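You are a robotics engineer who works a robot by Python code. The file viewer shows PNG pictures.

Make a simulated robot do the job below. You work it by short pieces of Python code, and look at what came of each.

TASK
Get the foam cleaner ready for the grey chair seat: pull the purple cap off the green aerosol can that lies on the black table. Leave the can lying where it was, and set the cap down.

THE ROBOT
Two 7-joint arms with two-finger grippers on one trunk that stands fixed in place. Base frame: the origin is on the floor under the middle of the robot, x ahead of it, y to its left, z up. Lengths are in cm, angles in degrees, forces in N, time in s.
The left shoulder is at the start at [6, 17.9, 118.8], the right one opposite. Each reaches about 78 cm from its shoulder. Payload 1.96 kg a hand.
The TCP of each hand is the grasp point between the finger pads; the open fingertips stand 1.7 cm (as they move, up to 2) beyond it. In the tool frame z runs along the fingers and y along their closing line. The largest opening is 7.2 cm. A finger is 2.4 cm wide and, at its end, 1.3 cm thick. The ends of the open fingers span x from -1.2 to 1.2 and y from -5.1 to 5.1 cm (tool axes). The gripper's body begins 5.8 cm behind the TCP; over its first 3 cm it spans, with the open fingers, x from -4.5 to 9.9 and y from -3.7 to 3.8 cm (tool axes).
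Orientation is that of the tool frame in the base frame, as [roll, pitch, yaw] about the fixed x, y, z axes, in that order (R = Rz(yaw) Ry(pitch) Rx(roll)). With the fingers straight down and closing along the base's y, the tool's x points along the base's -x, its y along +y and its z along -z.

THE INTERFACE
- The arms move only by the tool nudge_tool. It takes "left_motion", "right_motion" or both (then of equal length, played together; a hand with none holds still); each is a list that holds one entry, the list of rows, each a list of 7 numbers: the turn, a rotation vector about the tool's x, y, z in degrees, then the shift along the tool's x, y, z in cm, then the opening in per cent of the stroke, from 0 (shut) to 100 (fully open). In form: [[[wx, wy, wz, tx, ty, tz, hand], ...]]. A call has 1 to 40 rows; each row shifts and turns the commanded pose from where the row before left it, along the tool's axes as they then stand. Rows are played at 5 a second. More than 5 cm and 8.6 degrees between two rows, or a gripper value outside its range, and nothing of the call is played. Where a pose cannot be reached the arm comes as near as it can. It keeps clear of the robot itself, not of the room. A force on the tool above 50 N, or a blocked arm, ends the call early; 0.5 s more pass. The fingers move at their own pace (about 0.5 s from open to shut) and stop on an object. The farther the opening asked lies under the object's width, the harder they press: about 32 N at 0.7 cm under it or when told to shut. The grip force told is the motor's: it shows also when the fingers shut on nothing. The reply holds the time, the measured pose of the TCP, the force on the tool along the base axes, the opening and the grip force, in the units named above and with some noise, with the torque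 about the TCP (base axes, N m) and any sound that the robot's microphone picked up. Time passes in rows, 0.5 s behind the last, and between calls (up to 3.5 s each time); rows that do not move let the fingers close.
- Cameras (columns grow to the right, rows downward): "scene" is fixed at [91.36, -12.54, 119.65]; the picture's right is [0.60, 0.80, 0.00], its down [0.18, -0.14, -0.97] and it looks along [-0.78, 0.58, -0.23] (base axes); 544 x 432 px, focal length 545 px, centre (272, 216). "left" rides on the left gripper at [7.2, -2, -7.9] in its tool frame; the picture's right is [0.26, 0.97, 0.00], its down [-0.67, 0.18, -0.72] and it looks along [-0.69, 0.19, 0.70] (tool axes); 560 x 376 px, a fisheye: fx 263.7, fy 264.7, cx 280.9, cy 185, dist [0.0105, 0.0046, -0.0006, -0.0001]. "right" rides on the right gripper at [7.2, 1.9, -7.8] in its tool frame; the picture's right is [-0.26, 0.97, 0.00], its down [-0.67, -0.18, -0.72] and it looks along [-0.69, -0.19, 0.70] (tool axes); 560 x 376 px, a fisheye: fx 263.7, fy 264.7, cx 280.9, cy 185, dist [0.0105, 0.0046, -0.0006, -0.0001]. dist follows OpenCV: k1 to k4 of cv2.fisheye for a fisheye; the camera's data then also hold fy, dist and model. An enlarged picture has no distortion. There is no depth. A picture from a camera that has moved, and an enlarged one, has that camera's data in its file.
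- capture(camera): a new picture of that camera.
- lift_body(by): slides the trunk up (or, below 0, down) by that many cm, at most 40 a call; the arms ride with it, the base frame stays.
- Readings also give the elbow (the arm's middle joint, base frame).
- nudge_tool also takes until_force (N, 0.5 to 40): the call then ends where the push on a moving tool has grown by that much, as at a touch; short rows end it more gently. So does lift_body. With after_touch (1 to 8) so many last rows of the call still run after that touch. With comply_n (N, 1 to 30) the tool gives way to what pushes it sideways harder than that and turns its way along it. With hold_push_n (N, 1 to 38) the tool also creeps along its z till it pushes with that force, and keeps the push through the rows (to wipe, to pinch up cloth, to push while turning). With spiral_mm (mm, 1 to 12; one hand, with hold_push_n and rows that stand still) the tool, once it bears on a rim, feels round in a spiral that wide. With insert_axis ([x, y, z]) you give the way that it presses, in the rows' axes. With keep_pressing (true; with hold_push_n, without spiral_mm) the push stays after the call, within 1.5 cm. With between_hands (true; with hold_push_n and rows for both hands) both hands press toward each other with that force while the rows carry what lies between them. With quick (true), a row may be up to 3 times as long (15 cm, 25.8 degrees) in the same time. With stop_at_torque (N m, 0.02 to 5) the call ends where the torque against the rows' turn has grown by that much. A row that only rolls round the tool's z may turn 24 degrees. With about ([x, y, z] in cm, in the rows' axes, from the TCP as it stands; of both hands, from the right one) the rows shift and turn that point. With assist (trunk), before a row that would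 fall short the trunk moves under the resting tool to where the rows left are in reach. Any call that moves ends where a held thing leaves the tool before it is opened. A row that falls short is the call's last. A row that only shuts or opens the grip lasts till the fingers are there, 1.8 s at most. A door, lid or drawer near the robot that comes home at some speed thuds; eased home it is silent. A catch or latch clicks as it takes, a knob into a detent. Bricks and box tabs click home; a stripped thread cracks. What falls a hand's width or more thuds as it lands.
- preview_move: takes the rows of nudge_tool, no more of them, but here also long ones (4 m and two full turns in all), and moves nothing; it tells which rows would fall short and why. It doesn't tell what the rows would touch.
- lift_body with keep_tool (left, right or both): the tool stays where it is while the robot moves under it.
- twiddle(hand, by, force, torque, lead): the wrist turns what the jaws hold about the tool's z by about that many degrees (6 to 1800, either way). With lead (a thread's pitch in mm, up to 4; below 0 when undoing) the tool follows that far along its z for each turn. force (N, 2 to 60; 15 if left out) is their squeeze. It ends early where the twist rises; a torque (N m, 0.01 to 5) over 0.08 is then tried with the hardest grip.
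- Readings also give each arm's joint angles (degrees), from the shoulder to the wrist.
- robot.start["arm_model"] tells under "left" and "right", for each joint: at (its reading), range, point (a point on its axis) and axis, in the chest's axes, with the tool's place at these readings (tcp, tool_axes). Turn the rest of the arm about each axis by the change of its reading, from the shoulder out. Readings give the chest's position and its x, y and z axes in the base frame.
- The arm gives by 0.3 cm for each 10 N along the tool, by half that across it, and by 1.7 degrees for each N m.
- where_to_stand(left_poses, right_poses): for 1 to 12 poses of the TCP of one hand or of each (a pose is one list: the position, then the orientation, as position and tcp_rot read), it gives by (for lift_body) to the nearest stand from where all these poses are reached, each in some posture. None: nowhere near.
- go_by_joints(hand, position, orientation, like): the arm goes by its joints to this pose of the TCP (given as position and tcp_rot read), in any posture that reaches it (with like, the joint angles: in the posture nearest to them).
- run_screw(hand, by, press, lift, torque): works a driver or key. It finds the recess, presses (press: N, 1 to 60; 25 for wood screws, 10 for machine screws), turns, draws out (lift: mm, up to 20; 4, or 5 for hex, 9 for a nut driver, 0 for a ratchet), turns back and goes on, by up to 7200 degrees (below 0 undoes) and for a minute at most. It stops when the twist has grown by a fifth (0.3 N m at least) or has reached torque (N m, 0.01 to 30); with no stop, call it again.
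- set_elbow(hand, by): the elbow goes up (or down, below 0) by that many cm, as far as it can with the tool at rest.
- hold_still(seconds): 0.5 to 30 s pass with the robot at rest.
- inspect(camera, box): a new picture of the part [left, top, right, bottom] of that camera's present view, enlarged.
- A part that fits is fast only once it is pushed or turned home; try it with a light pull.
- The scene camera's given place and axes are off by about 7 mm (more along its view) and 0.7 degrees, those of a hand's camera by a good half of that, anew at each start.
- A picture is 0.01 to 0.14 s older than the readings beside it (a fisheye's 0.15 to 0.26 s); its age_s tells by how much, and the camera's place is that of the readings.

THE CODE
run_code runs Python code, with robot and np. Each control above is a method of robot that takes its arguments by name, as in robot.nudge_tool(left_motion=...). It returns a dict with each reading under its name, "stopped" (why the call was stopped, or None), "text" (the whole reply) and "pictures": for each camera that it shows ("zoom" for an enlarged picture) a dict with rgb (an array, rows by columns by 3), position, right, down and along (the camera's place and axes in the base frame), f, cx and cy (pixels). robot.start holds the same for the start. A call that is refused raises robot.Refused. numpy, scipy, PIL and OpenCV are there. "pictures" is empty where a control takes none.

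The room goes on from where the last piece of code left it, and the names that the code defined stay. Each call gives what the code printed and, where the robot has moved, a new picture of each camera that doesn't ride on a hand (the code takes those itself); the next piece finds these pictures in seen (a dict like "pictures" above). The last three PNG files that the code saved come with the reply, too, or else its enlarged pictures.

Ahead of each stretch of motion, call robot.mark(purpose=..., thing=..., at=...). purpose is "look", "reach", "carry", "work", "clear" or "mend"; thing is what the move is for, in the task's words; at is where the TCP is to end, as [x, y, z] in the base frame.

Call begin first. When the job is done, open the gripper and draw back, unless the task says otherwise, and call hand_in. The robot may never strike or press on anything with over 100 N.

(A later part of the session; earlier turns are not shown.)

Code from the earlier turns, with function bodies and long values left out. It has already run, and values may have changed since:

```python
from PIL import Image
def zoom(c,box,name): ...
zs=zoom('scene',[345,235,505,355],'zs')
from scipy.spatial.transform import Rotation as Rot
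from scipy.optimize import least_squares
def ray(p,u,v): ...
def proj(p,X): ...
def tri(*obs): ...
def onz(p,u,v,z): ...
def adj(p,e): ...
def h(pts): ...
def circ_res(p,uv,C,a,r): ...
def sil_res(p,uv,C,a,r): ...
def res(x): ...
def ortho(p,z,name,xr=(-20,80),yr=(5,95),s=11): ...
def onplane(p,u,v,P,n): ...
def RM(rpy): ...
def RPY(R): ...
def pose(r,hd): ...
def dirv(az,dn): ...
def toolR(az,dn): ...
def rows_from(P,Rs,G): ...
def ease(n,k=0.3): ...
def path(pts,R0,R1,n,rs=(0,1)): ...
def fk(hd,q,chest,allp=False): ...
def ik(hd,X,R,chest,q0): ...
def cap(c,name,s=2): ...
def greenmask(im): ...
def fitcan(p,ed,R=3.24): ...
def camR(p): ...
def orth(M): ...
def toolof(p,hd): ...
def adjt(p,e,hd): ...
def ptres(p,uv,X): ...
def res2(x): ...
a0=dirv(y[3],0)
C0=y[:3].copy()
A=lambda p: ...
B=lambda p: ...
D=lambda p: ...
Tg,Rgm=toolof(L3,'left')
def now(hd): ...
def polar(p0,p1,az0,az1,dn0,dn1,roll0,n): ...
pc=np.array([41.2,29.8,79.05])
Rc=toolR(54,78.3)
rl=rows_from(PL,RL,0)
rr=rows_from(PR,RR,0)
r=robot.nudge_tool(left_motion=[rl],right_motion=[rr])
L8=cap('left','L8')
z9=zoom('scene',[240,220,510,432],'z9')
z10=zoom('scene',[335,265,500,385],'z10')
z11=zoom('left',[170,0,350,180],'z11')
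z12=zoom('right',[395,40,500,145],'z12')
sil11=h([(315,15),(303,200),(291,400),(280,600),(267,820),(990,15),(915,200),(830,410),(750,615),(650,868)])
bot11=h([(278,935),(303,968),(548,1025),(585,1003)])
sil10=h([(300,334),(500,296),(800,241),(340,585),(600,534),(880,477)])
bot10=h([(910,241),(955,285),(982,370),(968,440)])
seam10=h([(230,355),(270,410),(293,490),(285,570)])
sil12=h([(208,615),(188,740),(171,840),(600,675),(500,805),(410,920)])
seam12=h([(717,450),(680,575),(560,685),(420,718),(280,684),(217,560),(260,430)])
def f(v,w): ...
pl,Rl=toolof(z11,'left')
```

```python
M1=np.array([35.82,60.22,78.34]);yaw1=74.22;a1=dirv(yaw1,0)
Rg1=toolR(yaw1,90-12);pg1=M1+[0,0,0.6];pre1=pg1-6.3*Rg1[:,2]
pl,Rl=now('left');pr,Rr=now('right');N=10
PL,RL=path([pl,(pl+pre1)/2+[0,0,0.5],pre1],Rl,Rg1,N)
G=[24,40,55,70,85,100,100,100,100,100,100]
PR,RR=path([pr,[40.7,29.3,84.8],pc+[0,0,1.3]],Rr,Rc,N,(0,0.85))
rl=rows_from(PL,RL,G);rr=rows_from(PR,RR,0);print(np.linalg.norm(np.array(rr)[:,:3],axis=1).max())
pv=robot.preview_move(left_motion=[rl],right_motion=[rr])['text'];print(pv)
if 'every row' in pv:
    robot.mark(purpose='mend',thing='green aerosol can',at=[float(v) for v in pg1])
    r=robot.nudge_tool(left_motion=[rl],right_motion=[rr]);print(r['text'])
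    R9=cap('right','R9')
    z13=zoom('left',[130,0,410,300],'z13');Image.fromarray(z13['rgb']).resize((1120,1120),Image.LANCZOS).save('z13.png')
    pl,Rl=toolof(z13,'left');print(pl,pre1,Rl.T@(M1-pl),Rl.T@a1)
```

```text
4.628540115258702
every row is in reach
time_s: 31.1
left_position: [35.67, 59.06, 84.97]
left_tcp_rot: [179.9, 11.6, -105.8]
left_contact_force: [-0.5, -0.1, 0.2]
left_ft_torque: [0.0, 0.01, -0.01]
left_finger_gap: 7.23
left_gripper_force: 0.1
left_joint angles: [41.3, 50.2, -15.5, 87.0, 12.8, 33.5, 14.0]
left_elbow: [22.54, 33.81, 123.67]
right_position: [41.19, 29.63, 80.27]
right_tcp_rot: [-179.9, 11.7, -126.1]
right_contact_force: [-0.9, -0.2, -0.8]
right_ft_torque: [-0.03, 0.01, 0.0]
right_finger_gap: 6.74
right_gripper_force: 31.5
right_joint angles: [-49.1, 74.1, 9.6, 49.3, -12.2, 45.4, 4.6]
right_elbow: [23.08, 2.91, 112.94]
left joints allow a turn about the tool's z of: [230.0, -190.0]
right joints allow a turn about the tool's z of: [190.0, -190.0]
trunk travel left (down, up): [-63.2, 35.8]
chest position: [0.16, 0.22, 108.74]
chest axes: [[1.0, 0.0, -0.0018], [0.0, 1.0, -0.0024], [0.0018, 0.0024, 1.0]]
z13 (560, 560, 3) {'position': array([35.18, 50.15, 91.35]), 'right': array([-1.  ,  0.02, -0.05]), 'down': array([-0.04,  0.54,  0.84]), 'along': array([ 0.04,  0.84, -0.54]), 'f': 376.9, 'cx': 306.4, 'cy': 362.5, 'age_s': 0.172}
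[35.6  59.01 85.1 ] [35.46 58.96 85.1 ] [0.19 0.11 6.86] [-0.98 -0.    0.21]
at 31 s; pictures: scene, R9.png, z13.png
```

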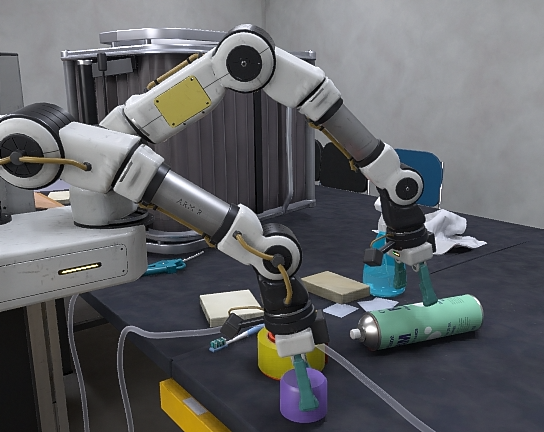

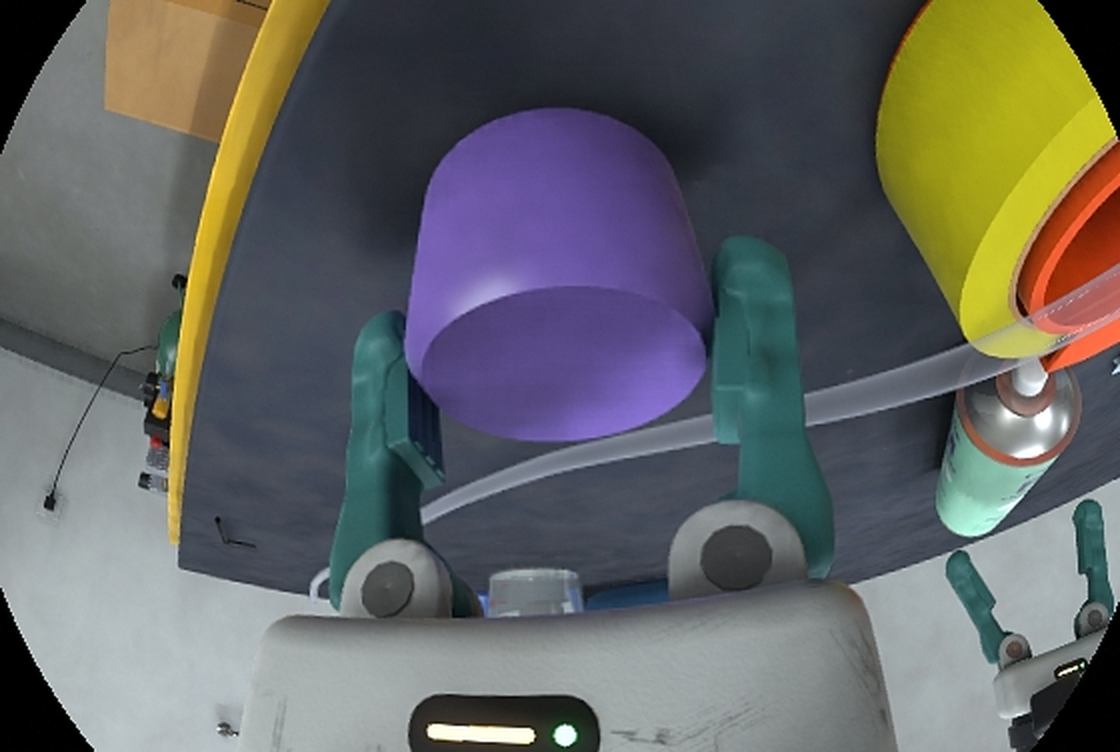

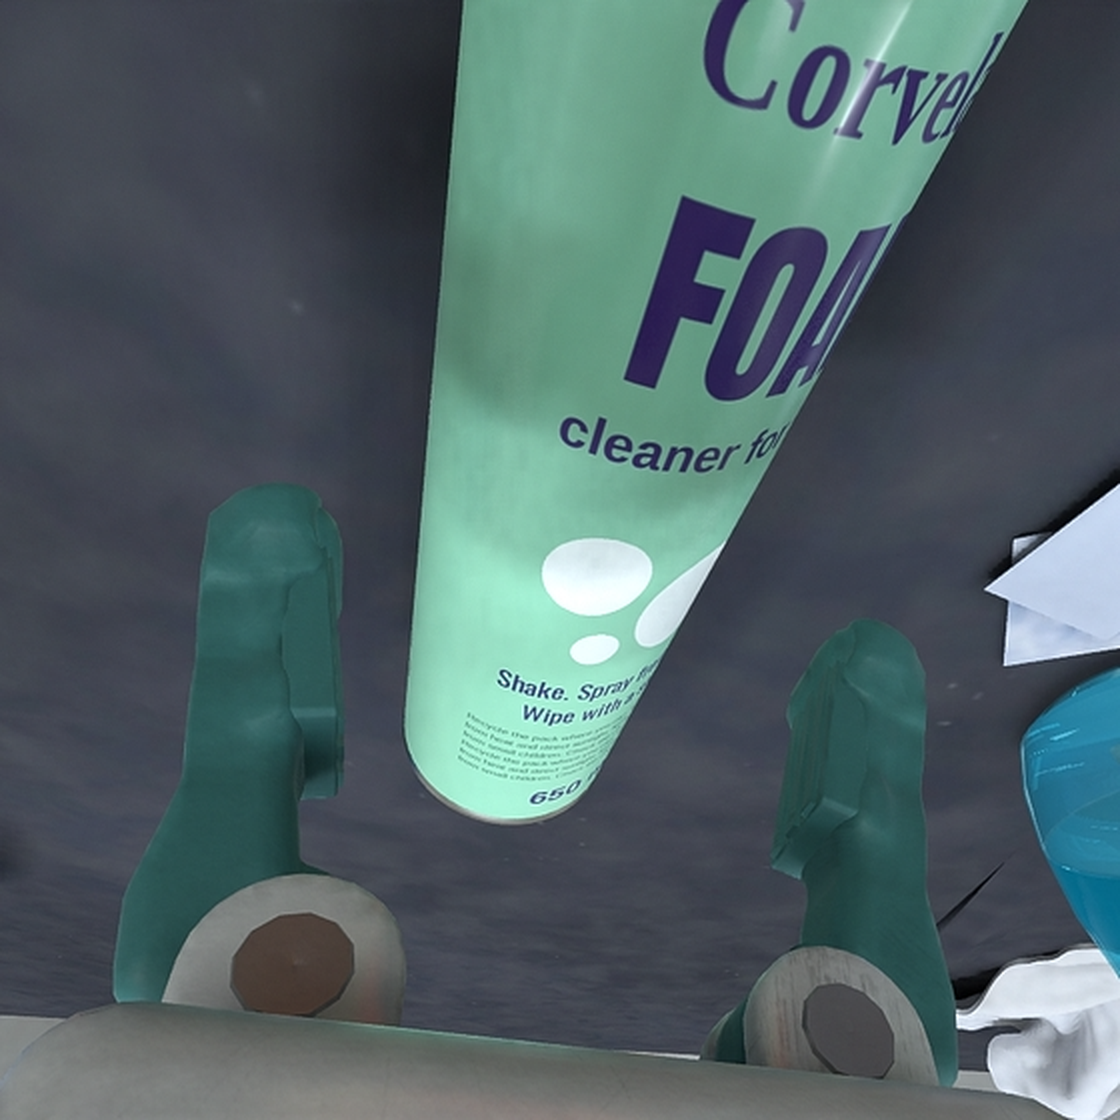

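```python
sil13=h([(462,15),(449,180),(434,370),(420,540),(406,710),(1016,15),(922,185),(800,402),(720,553),(630,718)])
bot13=h([(420,783),(460,813),(510,825),(560,814)])
def f(v):
    C=v[:3];a=dirv(v[3],0);return np.array(sil_res(B(z13),sil13,C,a,3.27)+circ_res(B(z13),bot13,C+a*26.38,a,3.27))
s=least_squares(f,[32,46,78.3,74.2],diff_step=1e-3);a1=dirv(s.x[3],0);M1=s.x[:3]+14.7*a1;d=Rl.T@(M1-pl);print(s.x,np.sqrt(np.mean(s.fun**2)),d,Rl.T@a1)
assert abs(d[1])<0.4 and abs(d[2]-6.86)<0.3
r=robot.nudge_tool(left_motion=[[[0,0,0,0,float(d[1]*k),float(6.4*k),100] for k in np.diff(ease(9))]],until_force=6);print(r['text'])
if r['stopped'] is None:
    r=robot.nudge_tool(left_motion=[[[0,0,0,0,0,0,0]]*2]);print(r['text'])
L10=cap('left','L10');Tg2,Rg2=toolof(L10,'left');print(Tg2,RPY(Rg2))
z14=zoom('scene',[335,245,500,375],'z14')
```

```text
[31.89 46.1  78.45 74.16] 0.022784145725578308 [0.13 0.04 6.76] [-0.98 -0.    0.21]
time_s: 34.2
left_position: [35.97, 60.12, 78.94]
left_tcp_rot: [-180.0, 11.6, -105.8]
left_contact_force: [3.0, 0.5, 1.6]
left_ft_torque: [-0.06, -0.05, 0.03]
left_finger_gap: 7.23
left_gripper_force: 0.4
left_joint angles: [43.9, 61.2, -13.6, 79.3, 14.1, 30.0, 13.3]
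left_elbow: [23.75, 35.86, 118.9]
right_position: [41.21, 29.58, 80.28]
right_tcp_rot: [-180.0, 11.8, -126.1]
right_contact_force: [1.0, 0.1, 0.1]
right_ft_torque: [0.01, 0.01, 0.0]
right_finger_gap: 6.74
right_gripper_force: 31.0
right_joint angles: [-49.1, 74.1, 9.6, 49.3, -12.2, 45.4, 4.6]
right_elbow: [23.09, 2.89, 112.67]
left joints allow a turn about the tool's z of: [230.0, -190.0]
trunk travel left (down, up): [-63.2, 35.8]
chest position: [0.31, 0.15, 108.64]
chest axes: [[1.0, -0.0002, -0.002], [0.0002, 1.0, -0.002], [0.002, 0.002, 1.0]]
time_s: 35.4
left_position: [35.92, 60.23, 78.8]
left_tcp_rot: [180.0, 11.9, -105.7]
left_contact_force: [1.4, -2.4, 1.4]
left_mean force: [1.93, -1.24, 1.8]
left_ft_torque: [0.07, -0.11, -0.03]
left_finger_gap: 6.93
left_gripper_force: 32.0
left_joint angles: [43.8, 61.1, -13.6, 79.7, 14.1, 29.5, 13.4]
left_elbow: [23.75, 35.86, 118.9]
right_position: [41.18, 29.61, 80.28]
right_tcp_rot: [-180.0, 11.8, -126.1]
right_contact_force: [0.2, -0.4, -0.7]
right_mean force: [0.2, 0.37, -0.17]
right_ft_torque: [-0.01, 0.01, 0.0]
right_finger_gap: 6.74
right_gripper_force: 30.8
right_joint angles: [-49.1, 74.1, 9.6, 49.3, -12.2, 45.4, 4.6]
right_elbow: [23.24, 2.71, 113.01]
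left joints allow a turn about the tool's z of: [230.0, -190.0]
trunk travel left (down, up): [-63.2, 35.8]
chest position: [0.29, 0.16, 108.63]
chest axes: [[1.0, 0.0, -0.0019], [0.0, 1.0, -0.0021], [0.0019, 0.0021, 1.0]]
[35.92 60.2  78.87] [-179.93623697928757, 12.028548463843048, -105.63105560374848]
z14 (432, 544, 3) {'position': array([ 91.36, -12.54, 119.65]), 'right': array([0.6, 0.8, 0. ]), 'down': array([ 0.18, -0.14, -0.97]), 'along': array([-0.78,  0.58, -0.23]), 'f': 1795.6, 'cx': -207.7, 'cy': -93.9, 'age_s': 0.046}
at 35 s; pictures: scene, L10.png, z14.png
```

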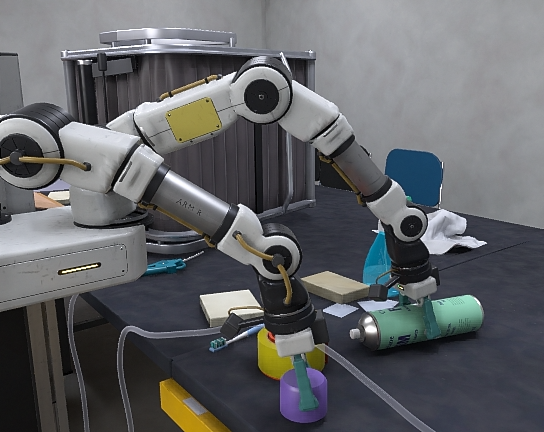

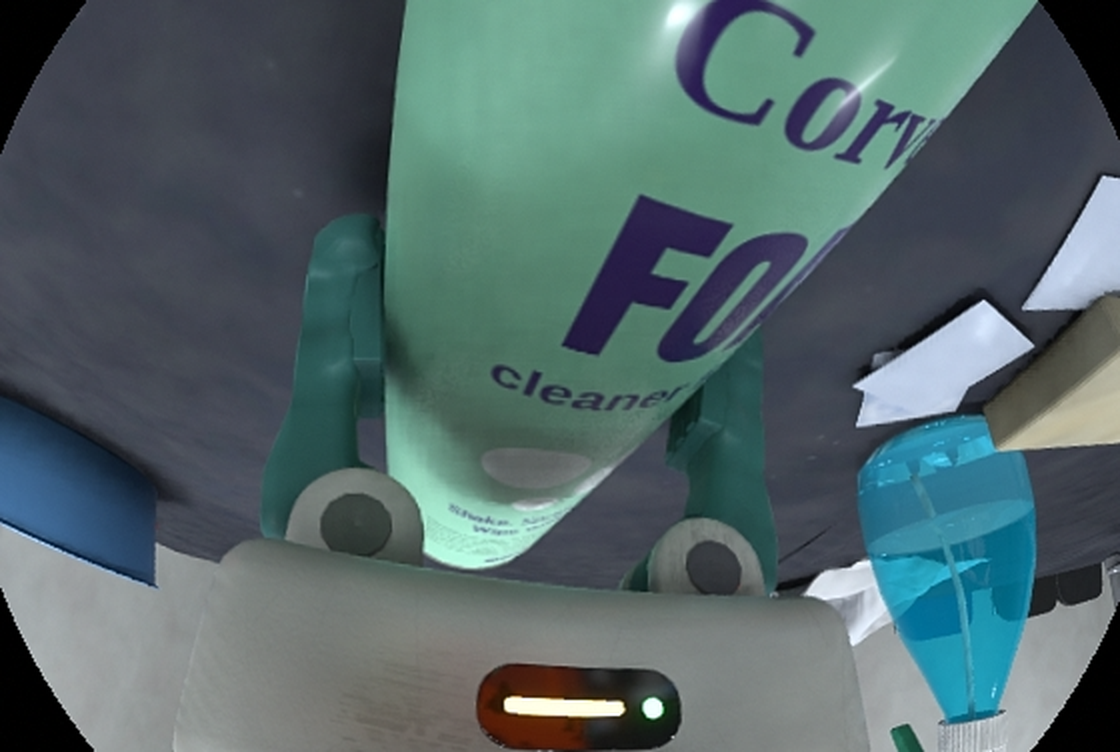

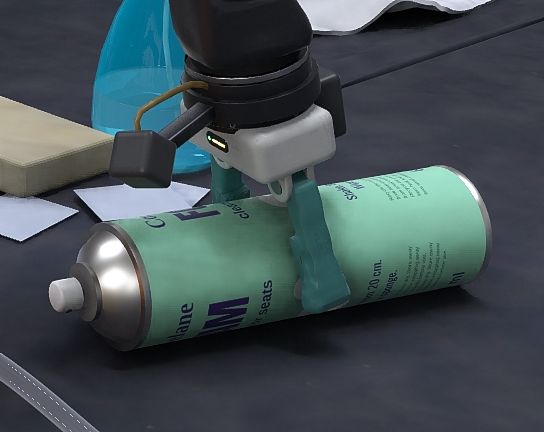

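```python
Rf=Rot.from_euler('z',10.35,degrees=True).as_matrix()@Rg2;pf=np.array([Tg[0],Tg[1],Tg2[2]])
dv=pf-Tg2
P,Rs=path([Tg2,Tg2+0.03*dv+[0,0,1.1],Tg2+0.15*dv+[0,0,1.6],Tg2+0.85*dv+[0,0,1.6],pf+[0,0,0.8]],Rg2,Rf,18,(0.08,0.92))
rl=rows_from(P,Rs,0)
pv=robot.preview_move(left_motion=[rl+rows_from([P[-1],P[-1]-[0,0,1.3]],[Rf]*2,0)])['text'];print(pv)
if 'every row' in pv:
    robot.mark(purpose='mend',thing='green aerosol can',at=[float(v) for v in pf])
    r=robot.nudge_tool(left_motion=[rl]);print(r['text'])
    if r['stopped'] is None and r['left_finger_gap']>6.6:
        dn=Rf.T@np.array([0,0,-0.18])
        r=robot.nudge_tool(left_motion=[[[0,0,0,*map(float,dn),0]]*7],until_force=5);print(r['text'])
    L11=cap('left','L11');print(toolof(L11,'left')[0],pf);z15=zoom('scene',[345,235,505,355],'z15')
```

```text
every row is in reach
time_s: 40.0
left_position: [28.73, 73.94, 79.54]
left_tcp_rot: [-179.9, 12.1, -95.6]
left_contact_force: [0.3, 0.5, -5.0]
left_ft_torque: [-0.04, -0.02, 0.03]
left_finger_gap: 6.93
left_gripper_force: 31.8
left_joint angles: [60.9, 79.9, -16.2, 39.8, 15.2, 49.8, 13.3]
left_elbow: [18.44, 42.21, 109.95]
right_position: [41.2, 29.67, 80.25]
right_tcp_rot: [-180.0, 11.7, -126.1]
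right_contact_force: [-0.1, -1.0, 0.1]
right_ft_torque: [-0.01, 0.02, 0.0]
right_finger_gap: 6.74
right_gripper_force: 30.9
right_joint angles: [-49.0, 73.9, 9.7, 49.6, -12.2, 45.2, 4.5]
right_elbow: [23.07, 2.8, 113.18]
left joints allow a turn about the tool's z of: [200.0, -160.0]
trunk travel left (down, up): [-63.2, 35.8]
chest position: [0.26, 0.43, 108.69]
chest axes: [[1.0, 0.0, -0.0018], [0.0, 1.0, -0.0037], [0.0018, 0.0037, 1.0]]
time_s: 42.0
left_position: [28.86, 73.93, 78.88]
left_tcp_rot: [-179.9, 12.2, -95.6]
left_contact_force: [-0.6, -0.2, -3.5]
left_ft_torque: [0.14, 0.0, 0.0]
left_finger_gap: 6.93
left_gripper_force: 31.7
left_joint angles: [61.1, 81.7, -16.2, 37.9, 15.2, 49.9, 13.6]
left_elbow: [18.25, 42.06, 109.33]
right_position: [41.19, 29.65, 80.25]
right_tcp_rot: [-180.0, 11.7, -126.1]
right_contact_force: [-0.4, 1.0, 0.4]
right_ft_torque: [0.01, 0.01, -0.03]
right_finger_gap: 6.74
right_gripper_force: 31.4
right_joint angles: [-49.0, 74.0, 9.7, 49.5, -12.2, 45.3, 4.5]
right_elbow: [23.07, 2.8, 113.18]
left joints allow a turn about the tool's z of: [200.0, -160.0]
trunk travel left (down, up): [-63.2, 35.8]
chest position: [0.25, 0.39, 108.68]
chest axes: [[1.0, 0.0, -0.0017], [0.0, 1.0, -0.0033], [0.0017, 0.0033, 1.0]]
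stopped in row 7 (left hand): the force on the tool changed by as much as was asked; the commanded pose now lies on the row's line, as far along as the tool got
[28.78 73.94 78.9 ] [28.77 73.71 78.87]
z15 (432, 544, 3) {'position': array([ 91.36, -12.54, 119.65]), 'right': array([0.6, 0.8, 0. ]), 'down': array([ 0.18, -0.14, -0.97]), 'along': array([-0.78,  0.58, -0.23]), 'f': 1851.7, 'cx': -248.2, 'cy': -52.6, 'age_s': 0.028}
at 42 s; pictures: scene, L11.png, z15.png
```

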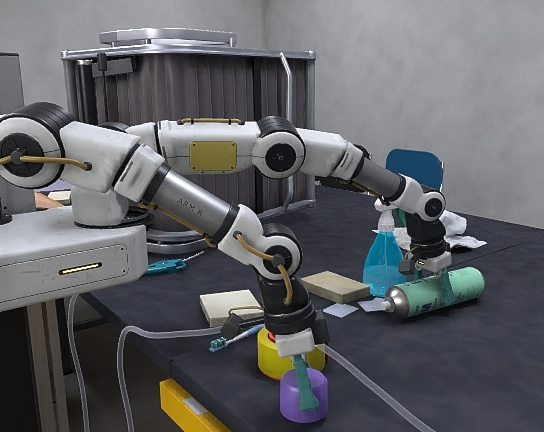

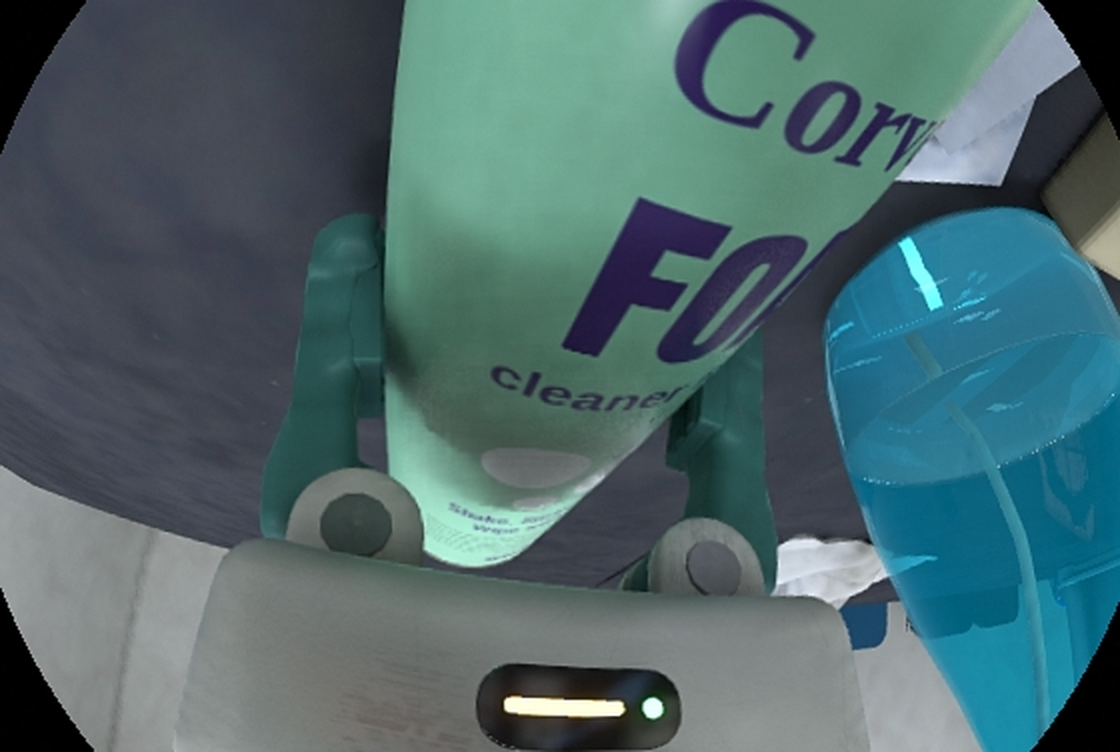

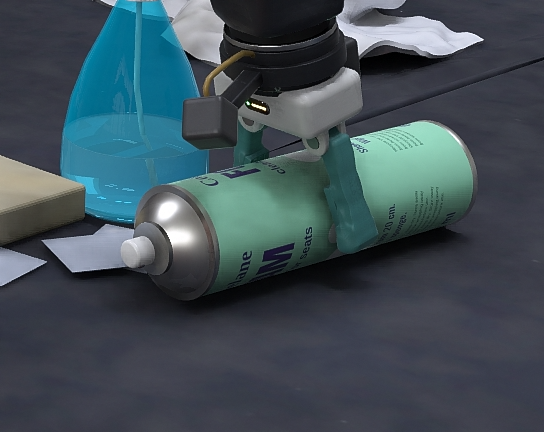

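```python
pl,Rl=toolof(L11,'left')
back=[0.3,0.6,1.0,1.5,2.0,2.2,2.0,1.4,0.6];side=[0,0,0,0,0.2,0.6,0.9,0.8,0.4]
rl=[[0,0,0,0,0,0,100]]*2+[[0,0,0,sx,0,-b,100] for b,sx in zip(back,side)]
pv=robot.preview_move(left_motion=[rl])['text'];print(pv)
if 'every row' in pv:
    robot.mark(purpose='clear',thing='green aerosol can',at=[float(v) for v in pl+Rl@np.array([sum(side),0,-sum(back)])])
    r=robot.nudge_tool(left_motion=[rl]);print(r['text'])
    L12=cap('left','L12');z15=zoom('scene',[345,235,505,355],'z15');R10=cap('right','R10')
```

```text
every row is in reach
time_s: 45.2
left_position: [28.22, 68.54, 89.64]
left_tcp_rot: [-180.0, 12.1, -95.7]
left_contact_force: [0.6, 0.3, 0.2]
left_ft_torque: [-0.02, 0.0, -0.02]
left_finger_gap: 7.22
left_gripper_force: 0.0
left_joint angles: [54.1, 53.2, -17.6, 71.8, 13.8, 45.4, 12.1]
left_elbow: [19.17, 37.56, 122.18]
right_position: [41.18, 29.62, 80.27]
right_tcp_rot: [-180.0, 11.7, -126.1]
right_contact_force: [-0.9, -0.3, 0.0]
right_ft_torque: [0.01, 0.0, 0.02]
right_finger_gap: 6.74
right_gripper_force: 31.3
right_joint angles: [-49.1, 74.1, 9.7, 49.4, -12.2, 45.4, 4.5]
right_elbow: [23.07, 2.8, 113.18]
left joints allow a turn about the tool's z of: [210.0, -170.0]
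trunk travel left (down, up): [-63.2, 35.8]
chest position: [0.14, 0.26, 108.71]
chest axes: [[1.0, 0.0, -0.0015], [0.0, 1.0, -0.0027], [0.0015, 0.0027, 1.0]]
z15 (432, 544, 3) {'position': array([ 91.36, -12.54, 119.65]), 'right': array([0.6, 0.8, 0. ]), 'down': array([ 0.18, -0.14, -0.97]), 'along': array([-0.78,  0.58, -0.23]), 'f': 1851.7, 'cx': -248.2, 'cy': -52.6, 'age_s': 0.041}
at 45 s; pictures: scene, L12.png, z15.png, R10.png
```

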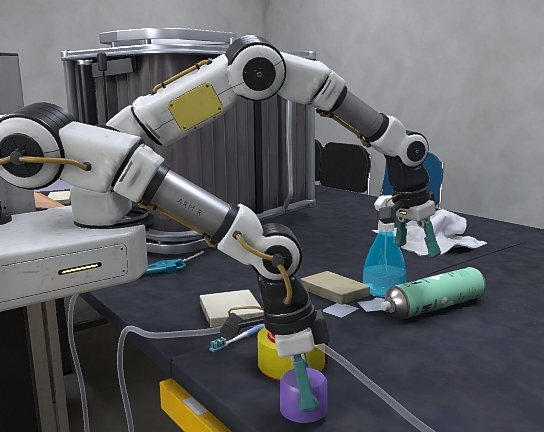

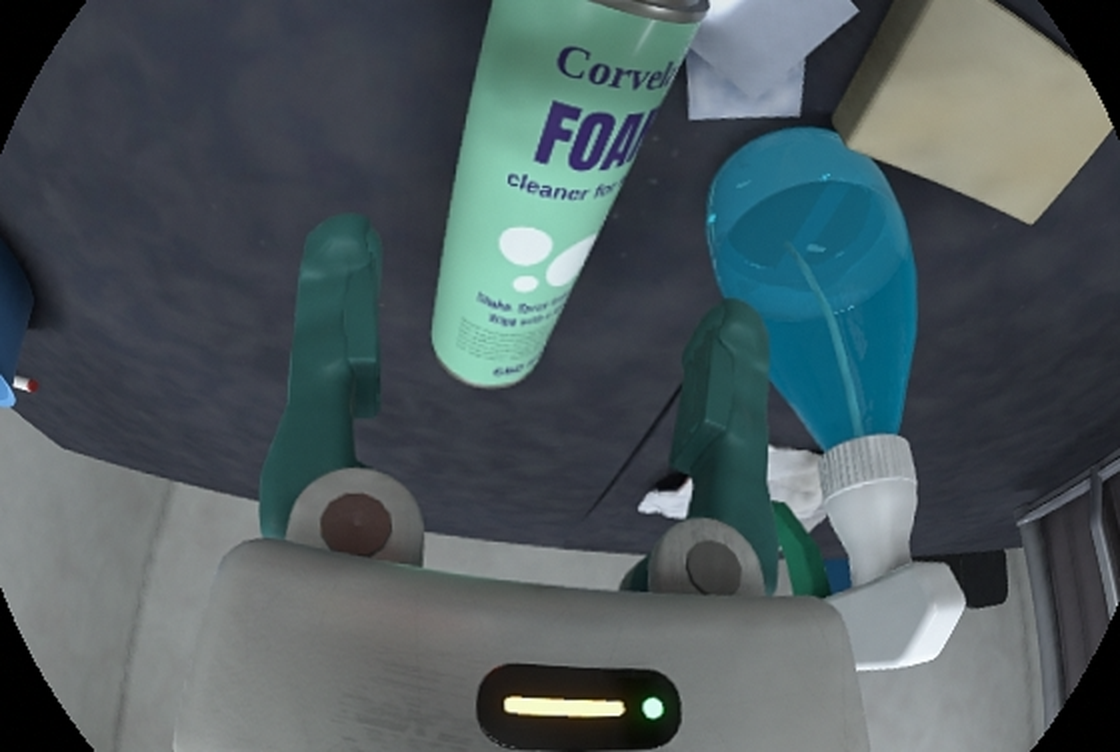

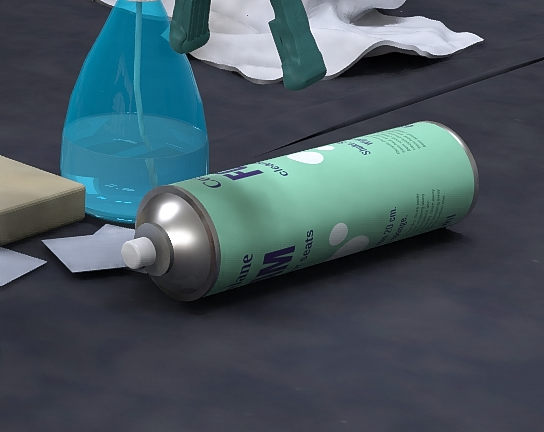

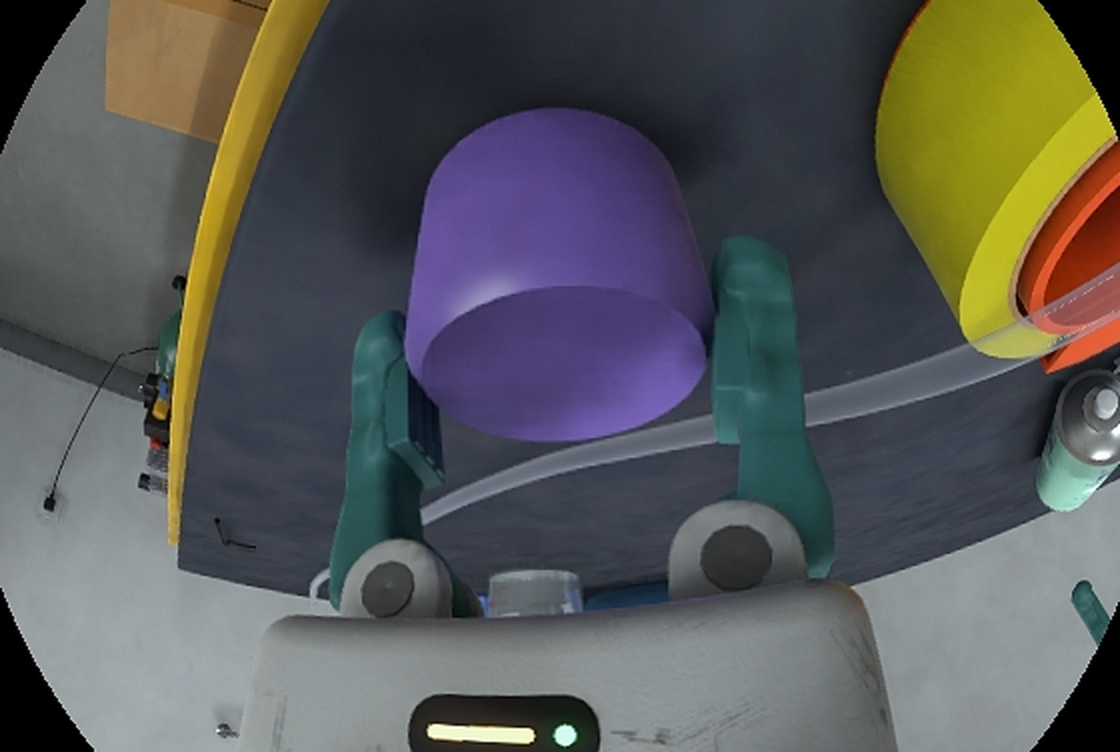

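```python
pr,Rr=toolof(R10,'right');dn=Rr.T@np.array([0,0,-1.])
robot.mark(purpose='carry',thing='purple cap',at=[float(pr[0]),float(pr[1]),79.05])
r=robot.nudge_tool(right_motion=[[[0,0,0,*map(float,dn*d),0] for d in (0.3,0.35,0.25,0.2,0.2,0.2,0.2,0.2)]],until_force=3.5);print(r['text'])
if r['stopped'] and 'force' in r['stopped'] and r['right_position'][2]<79.4:
    pr,Rr=now('right')
    back=[0.4,0.9,1.5,2.2,2.5,2.2,1.5,0.7]
    rr=[[0,0,0,0,0,0,100]]*2+[[0,0,0,0,0,-b,100] for b in back]
    pv=robot.preview_move(right_motion=[rr])['text'];print(pv)
    if 'every row' in pv:
        robot.mark(purpose='clear',thing='purple cap',at=[float(v) for v in pr-Rr[:,2]*sum(back)])
        r=robot.nudge_tool(right_motion=[rr]);print(r['text'])
R11=cap('right','R11');S2=cap('scene','S2');z16=zoom('scene',[345,235,505,355],'z16')
```

```text
time_s: 47.0
left_position: [28.23, 68.54, 89.64]
left_tcp_rot: [-179.9, 12.2, -95.7]
left_contact_force: [0.4, 0.0, 0.4]
left_ft_torque: [0.02, 0.0, 0.01]
left_finger_gap: 7.22
left_gripper_force: 0.1
left_joint angles: [54.1, 53.2, -17.6, 71.7, 13.8, 45.4, 12.1]
left_elbow: [19.17, 37.56, 122.18]
right_position: [41.13, 29.68, 79.13]
right_tcp_rot: [-180.0, 11.7, -126.1]
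right_contact_force: [-0.6, 0.0, 1.4]
right_ft_torque: [-0.02, 0.01, 0.01]
right_finger_gap: 6.74
right_gripper_force: 31.6
right_joint angles: [-49.2, 76.0, 9.6, 47.9, -12.2, 44.9, 4.4]
right_elbow: [23.22, 2.95, 111.94]
right joints allow a turn about the tool's z of: [190.0, -190.0]
trunk travel left (down, up): [-63.2, 35.8]
chest position: [0.13, 0.26, 108.7]
chest axes: [[1.0, 0.0, -0.0014], [0.0, 1.0, -0.0026], [0.0014, 0.0026, 1.0]]
stopped in row 6 (right hand): the force on the tool changed by as much as was asked; the commanded pose now lies on the row's line, as far along as the tool got
every row is in reach
time_s: 49.9
left_position: [28.23, 68.54, 89.64]
left_tcp_rot: [-179.9, 12.2, -95.7]
left_contact_force: [-0.2, 0.1, 0.0]
left_ft_torque: [0.01, 0.0, 0.03]
left_finger_gap: 7.22
left_gripper_force: 0.0
left_joint angles: [54.1, 53.2, -17.6, 71.7, 13.8, 45.4, 12.1]
left_elbow: [19.17, 37.56, 122.18]
right_position: [39.77, 27.71, 90.72]
right_tcp_rot: [-180.0, 11.7, -126.1]
right_contact_force: [0.0, 0.0, 0.0]
right_ft_torque: [0.01, 0.02, 0.0]
right_finger_gap: 7.2
right_gripper_force: 0.1
right_joint angles: [-47.2, 53.8, 10.7, 66.9, -11.1, 48.3, 5.2]
right_elbow: [21.95, 0.1, 121.89]
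right joints allow a turn about the tool's z of: [190.0, -190.0]
trunk travel left (down, up): [-63.2, 35.8]
chest position: [0.13, 0.25, 108.71]
chest axes: [[1.0, 0.0, -0.0014], [0.0, 1.0, -0.0026], [0.0014, 0.0026, 1.0]]
z16 (432, 544, 3) {'position': array([ 91.36, -12.54, 119.65]), 'right': array([0.6, 0.8, 0. ]), 'down': array([ 0.18, -0.14, -0.97]), 'along': array([-0.78,  0.58, -0.23]), 'f': 1851.7, 'cx': -248.2, 'cy': -52.6, 'age_s': 0.042}
at 50 s; pictures: scene, R11.png, S2.png, z16.png
```

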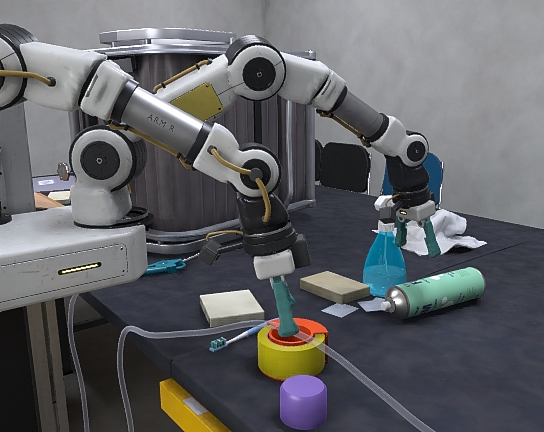

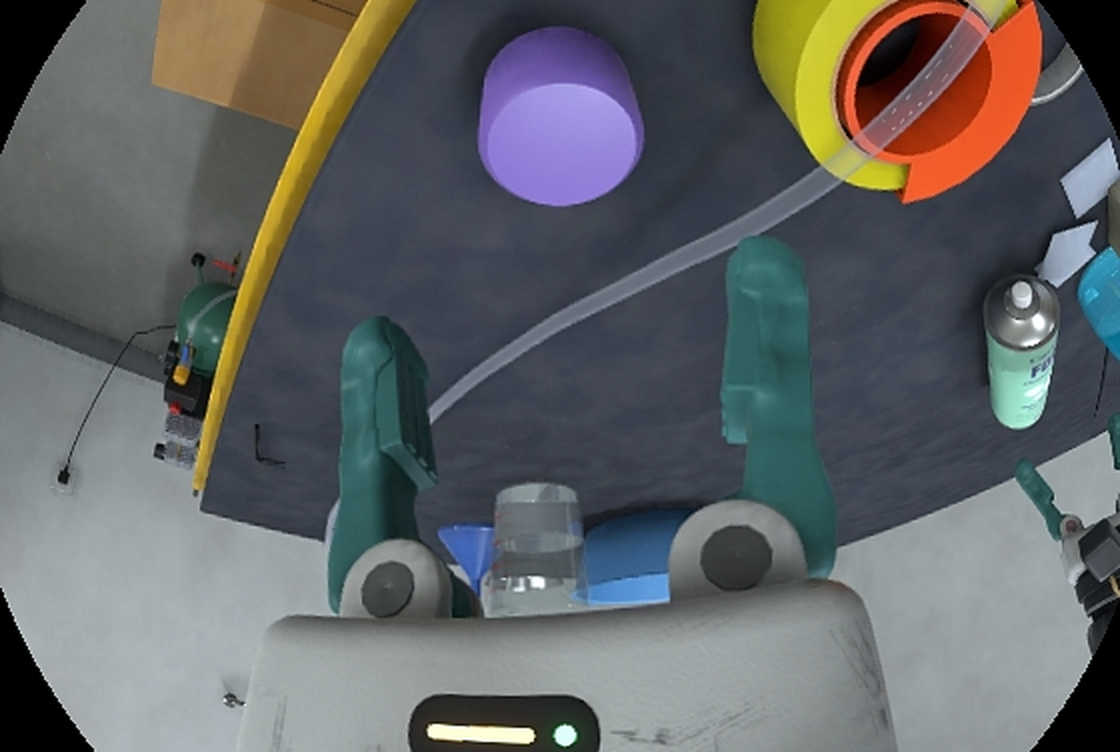

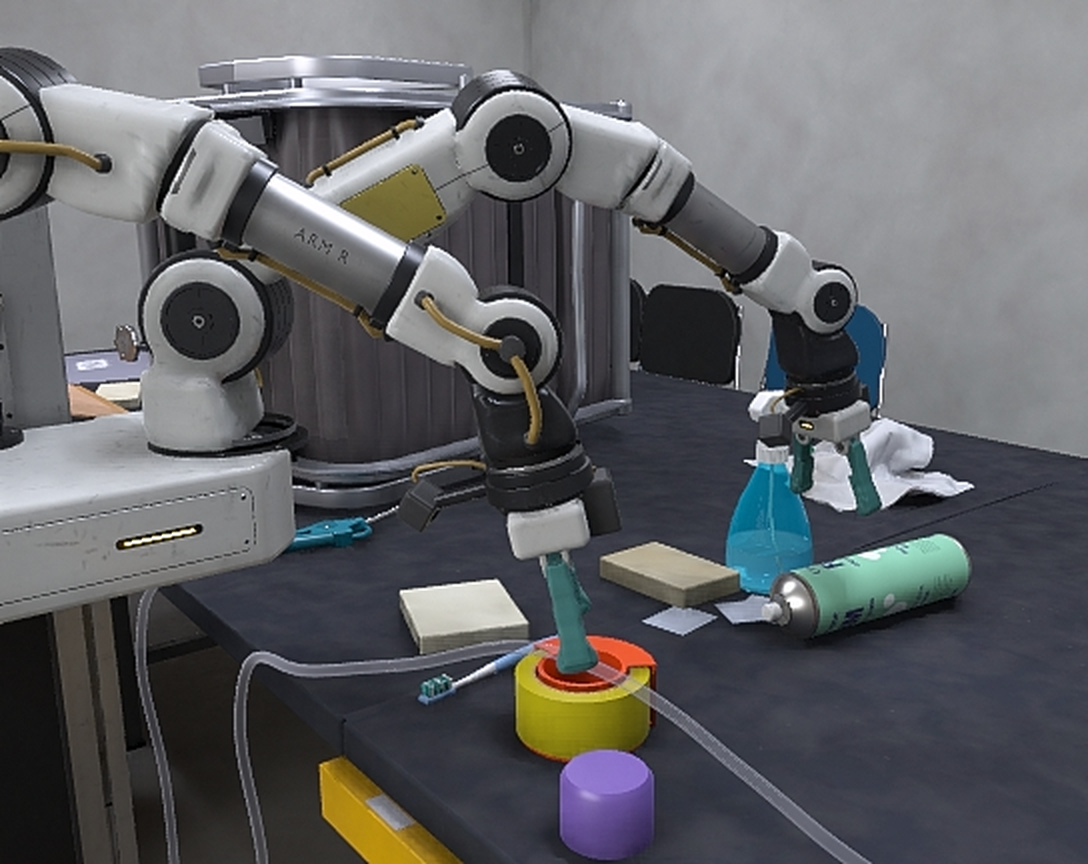

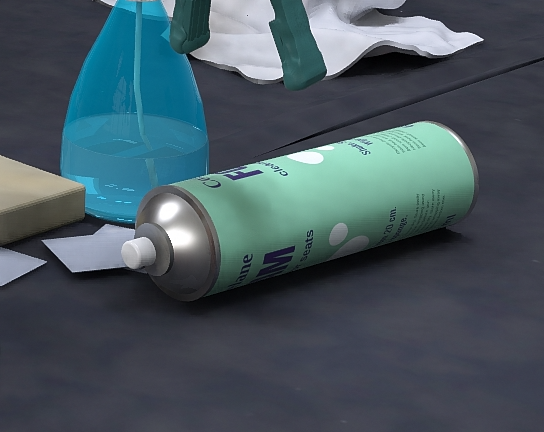

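```python
def oncyl(p,u,v):
    o,d=ray(p,u,v);w=o-C0;wp=w-(w@a0)*a0;dp=d-(d@a0)*a0
    t=min(np.roots([dp@dp,2*wp@dp,wp@wp-3.27**2]).real);X=w+t*d;s=X@a0;Xp=X-s*a0
    return round(s,2),round(np.degrees(np.arctan2(Xp[0],Xp[2])),1)
print('white spot (along, roll): start',oncyl(A(zs),316,163),'now',oncyl(A(z16),307,157))
for n,p in(('start',zs),('now',z16)):
    m=greenmask(p['rgb']);m[:115]=0;m[:,:215]=0;v,u=np.where(m);print(n,u.max(),v.min(),[int(v[u==k].min()) for k in(290,350,400)])
```

```text
white spot (along, roll): start (np.float64(14.77), np.float64(15.1)) now (np.float64(14.87), np.float64(1.4))
start 470 122 [155, 141, 127]
now 473 122 [159, 141, 128]
at 50 s; pictures: none, as the robot has not moved
```

Request:
hand_in()

```text
Handed in.
```

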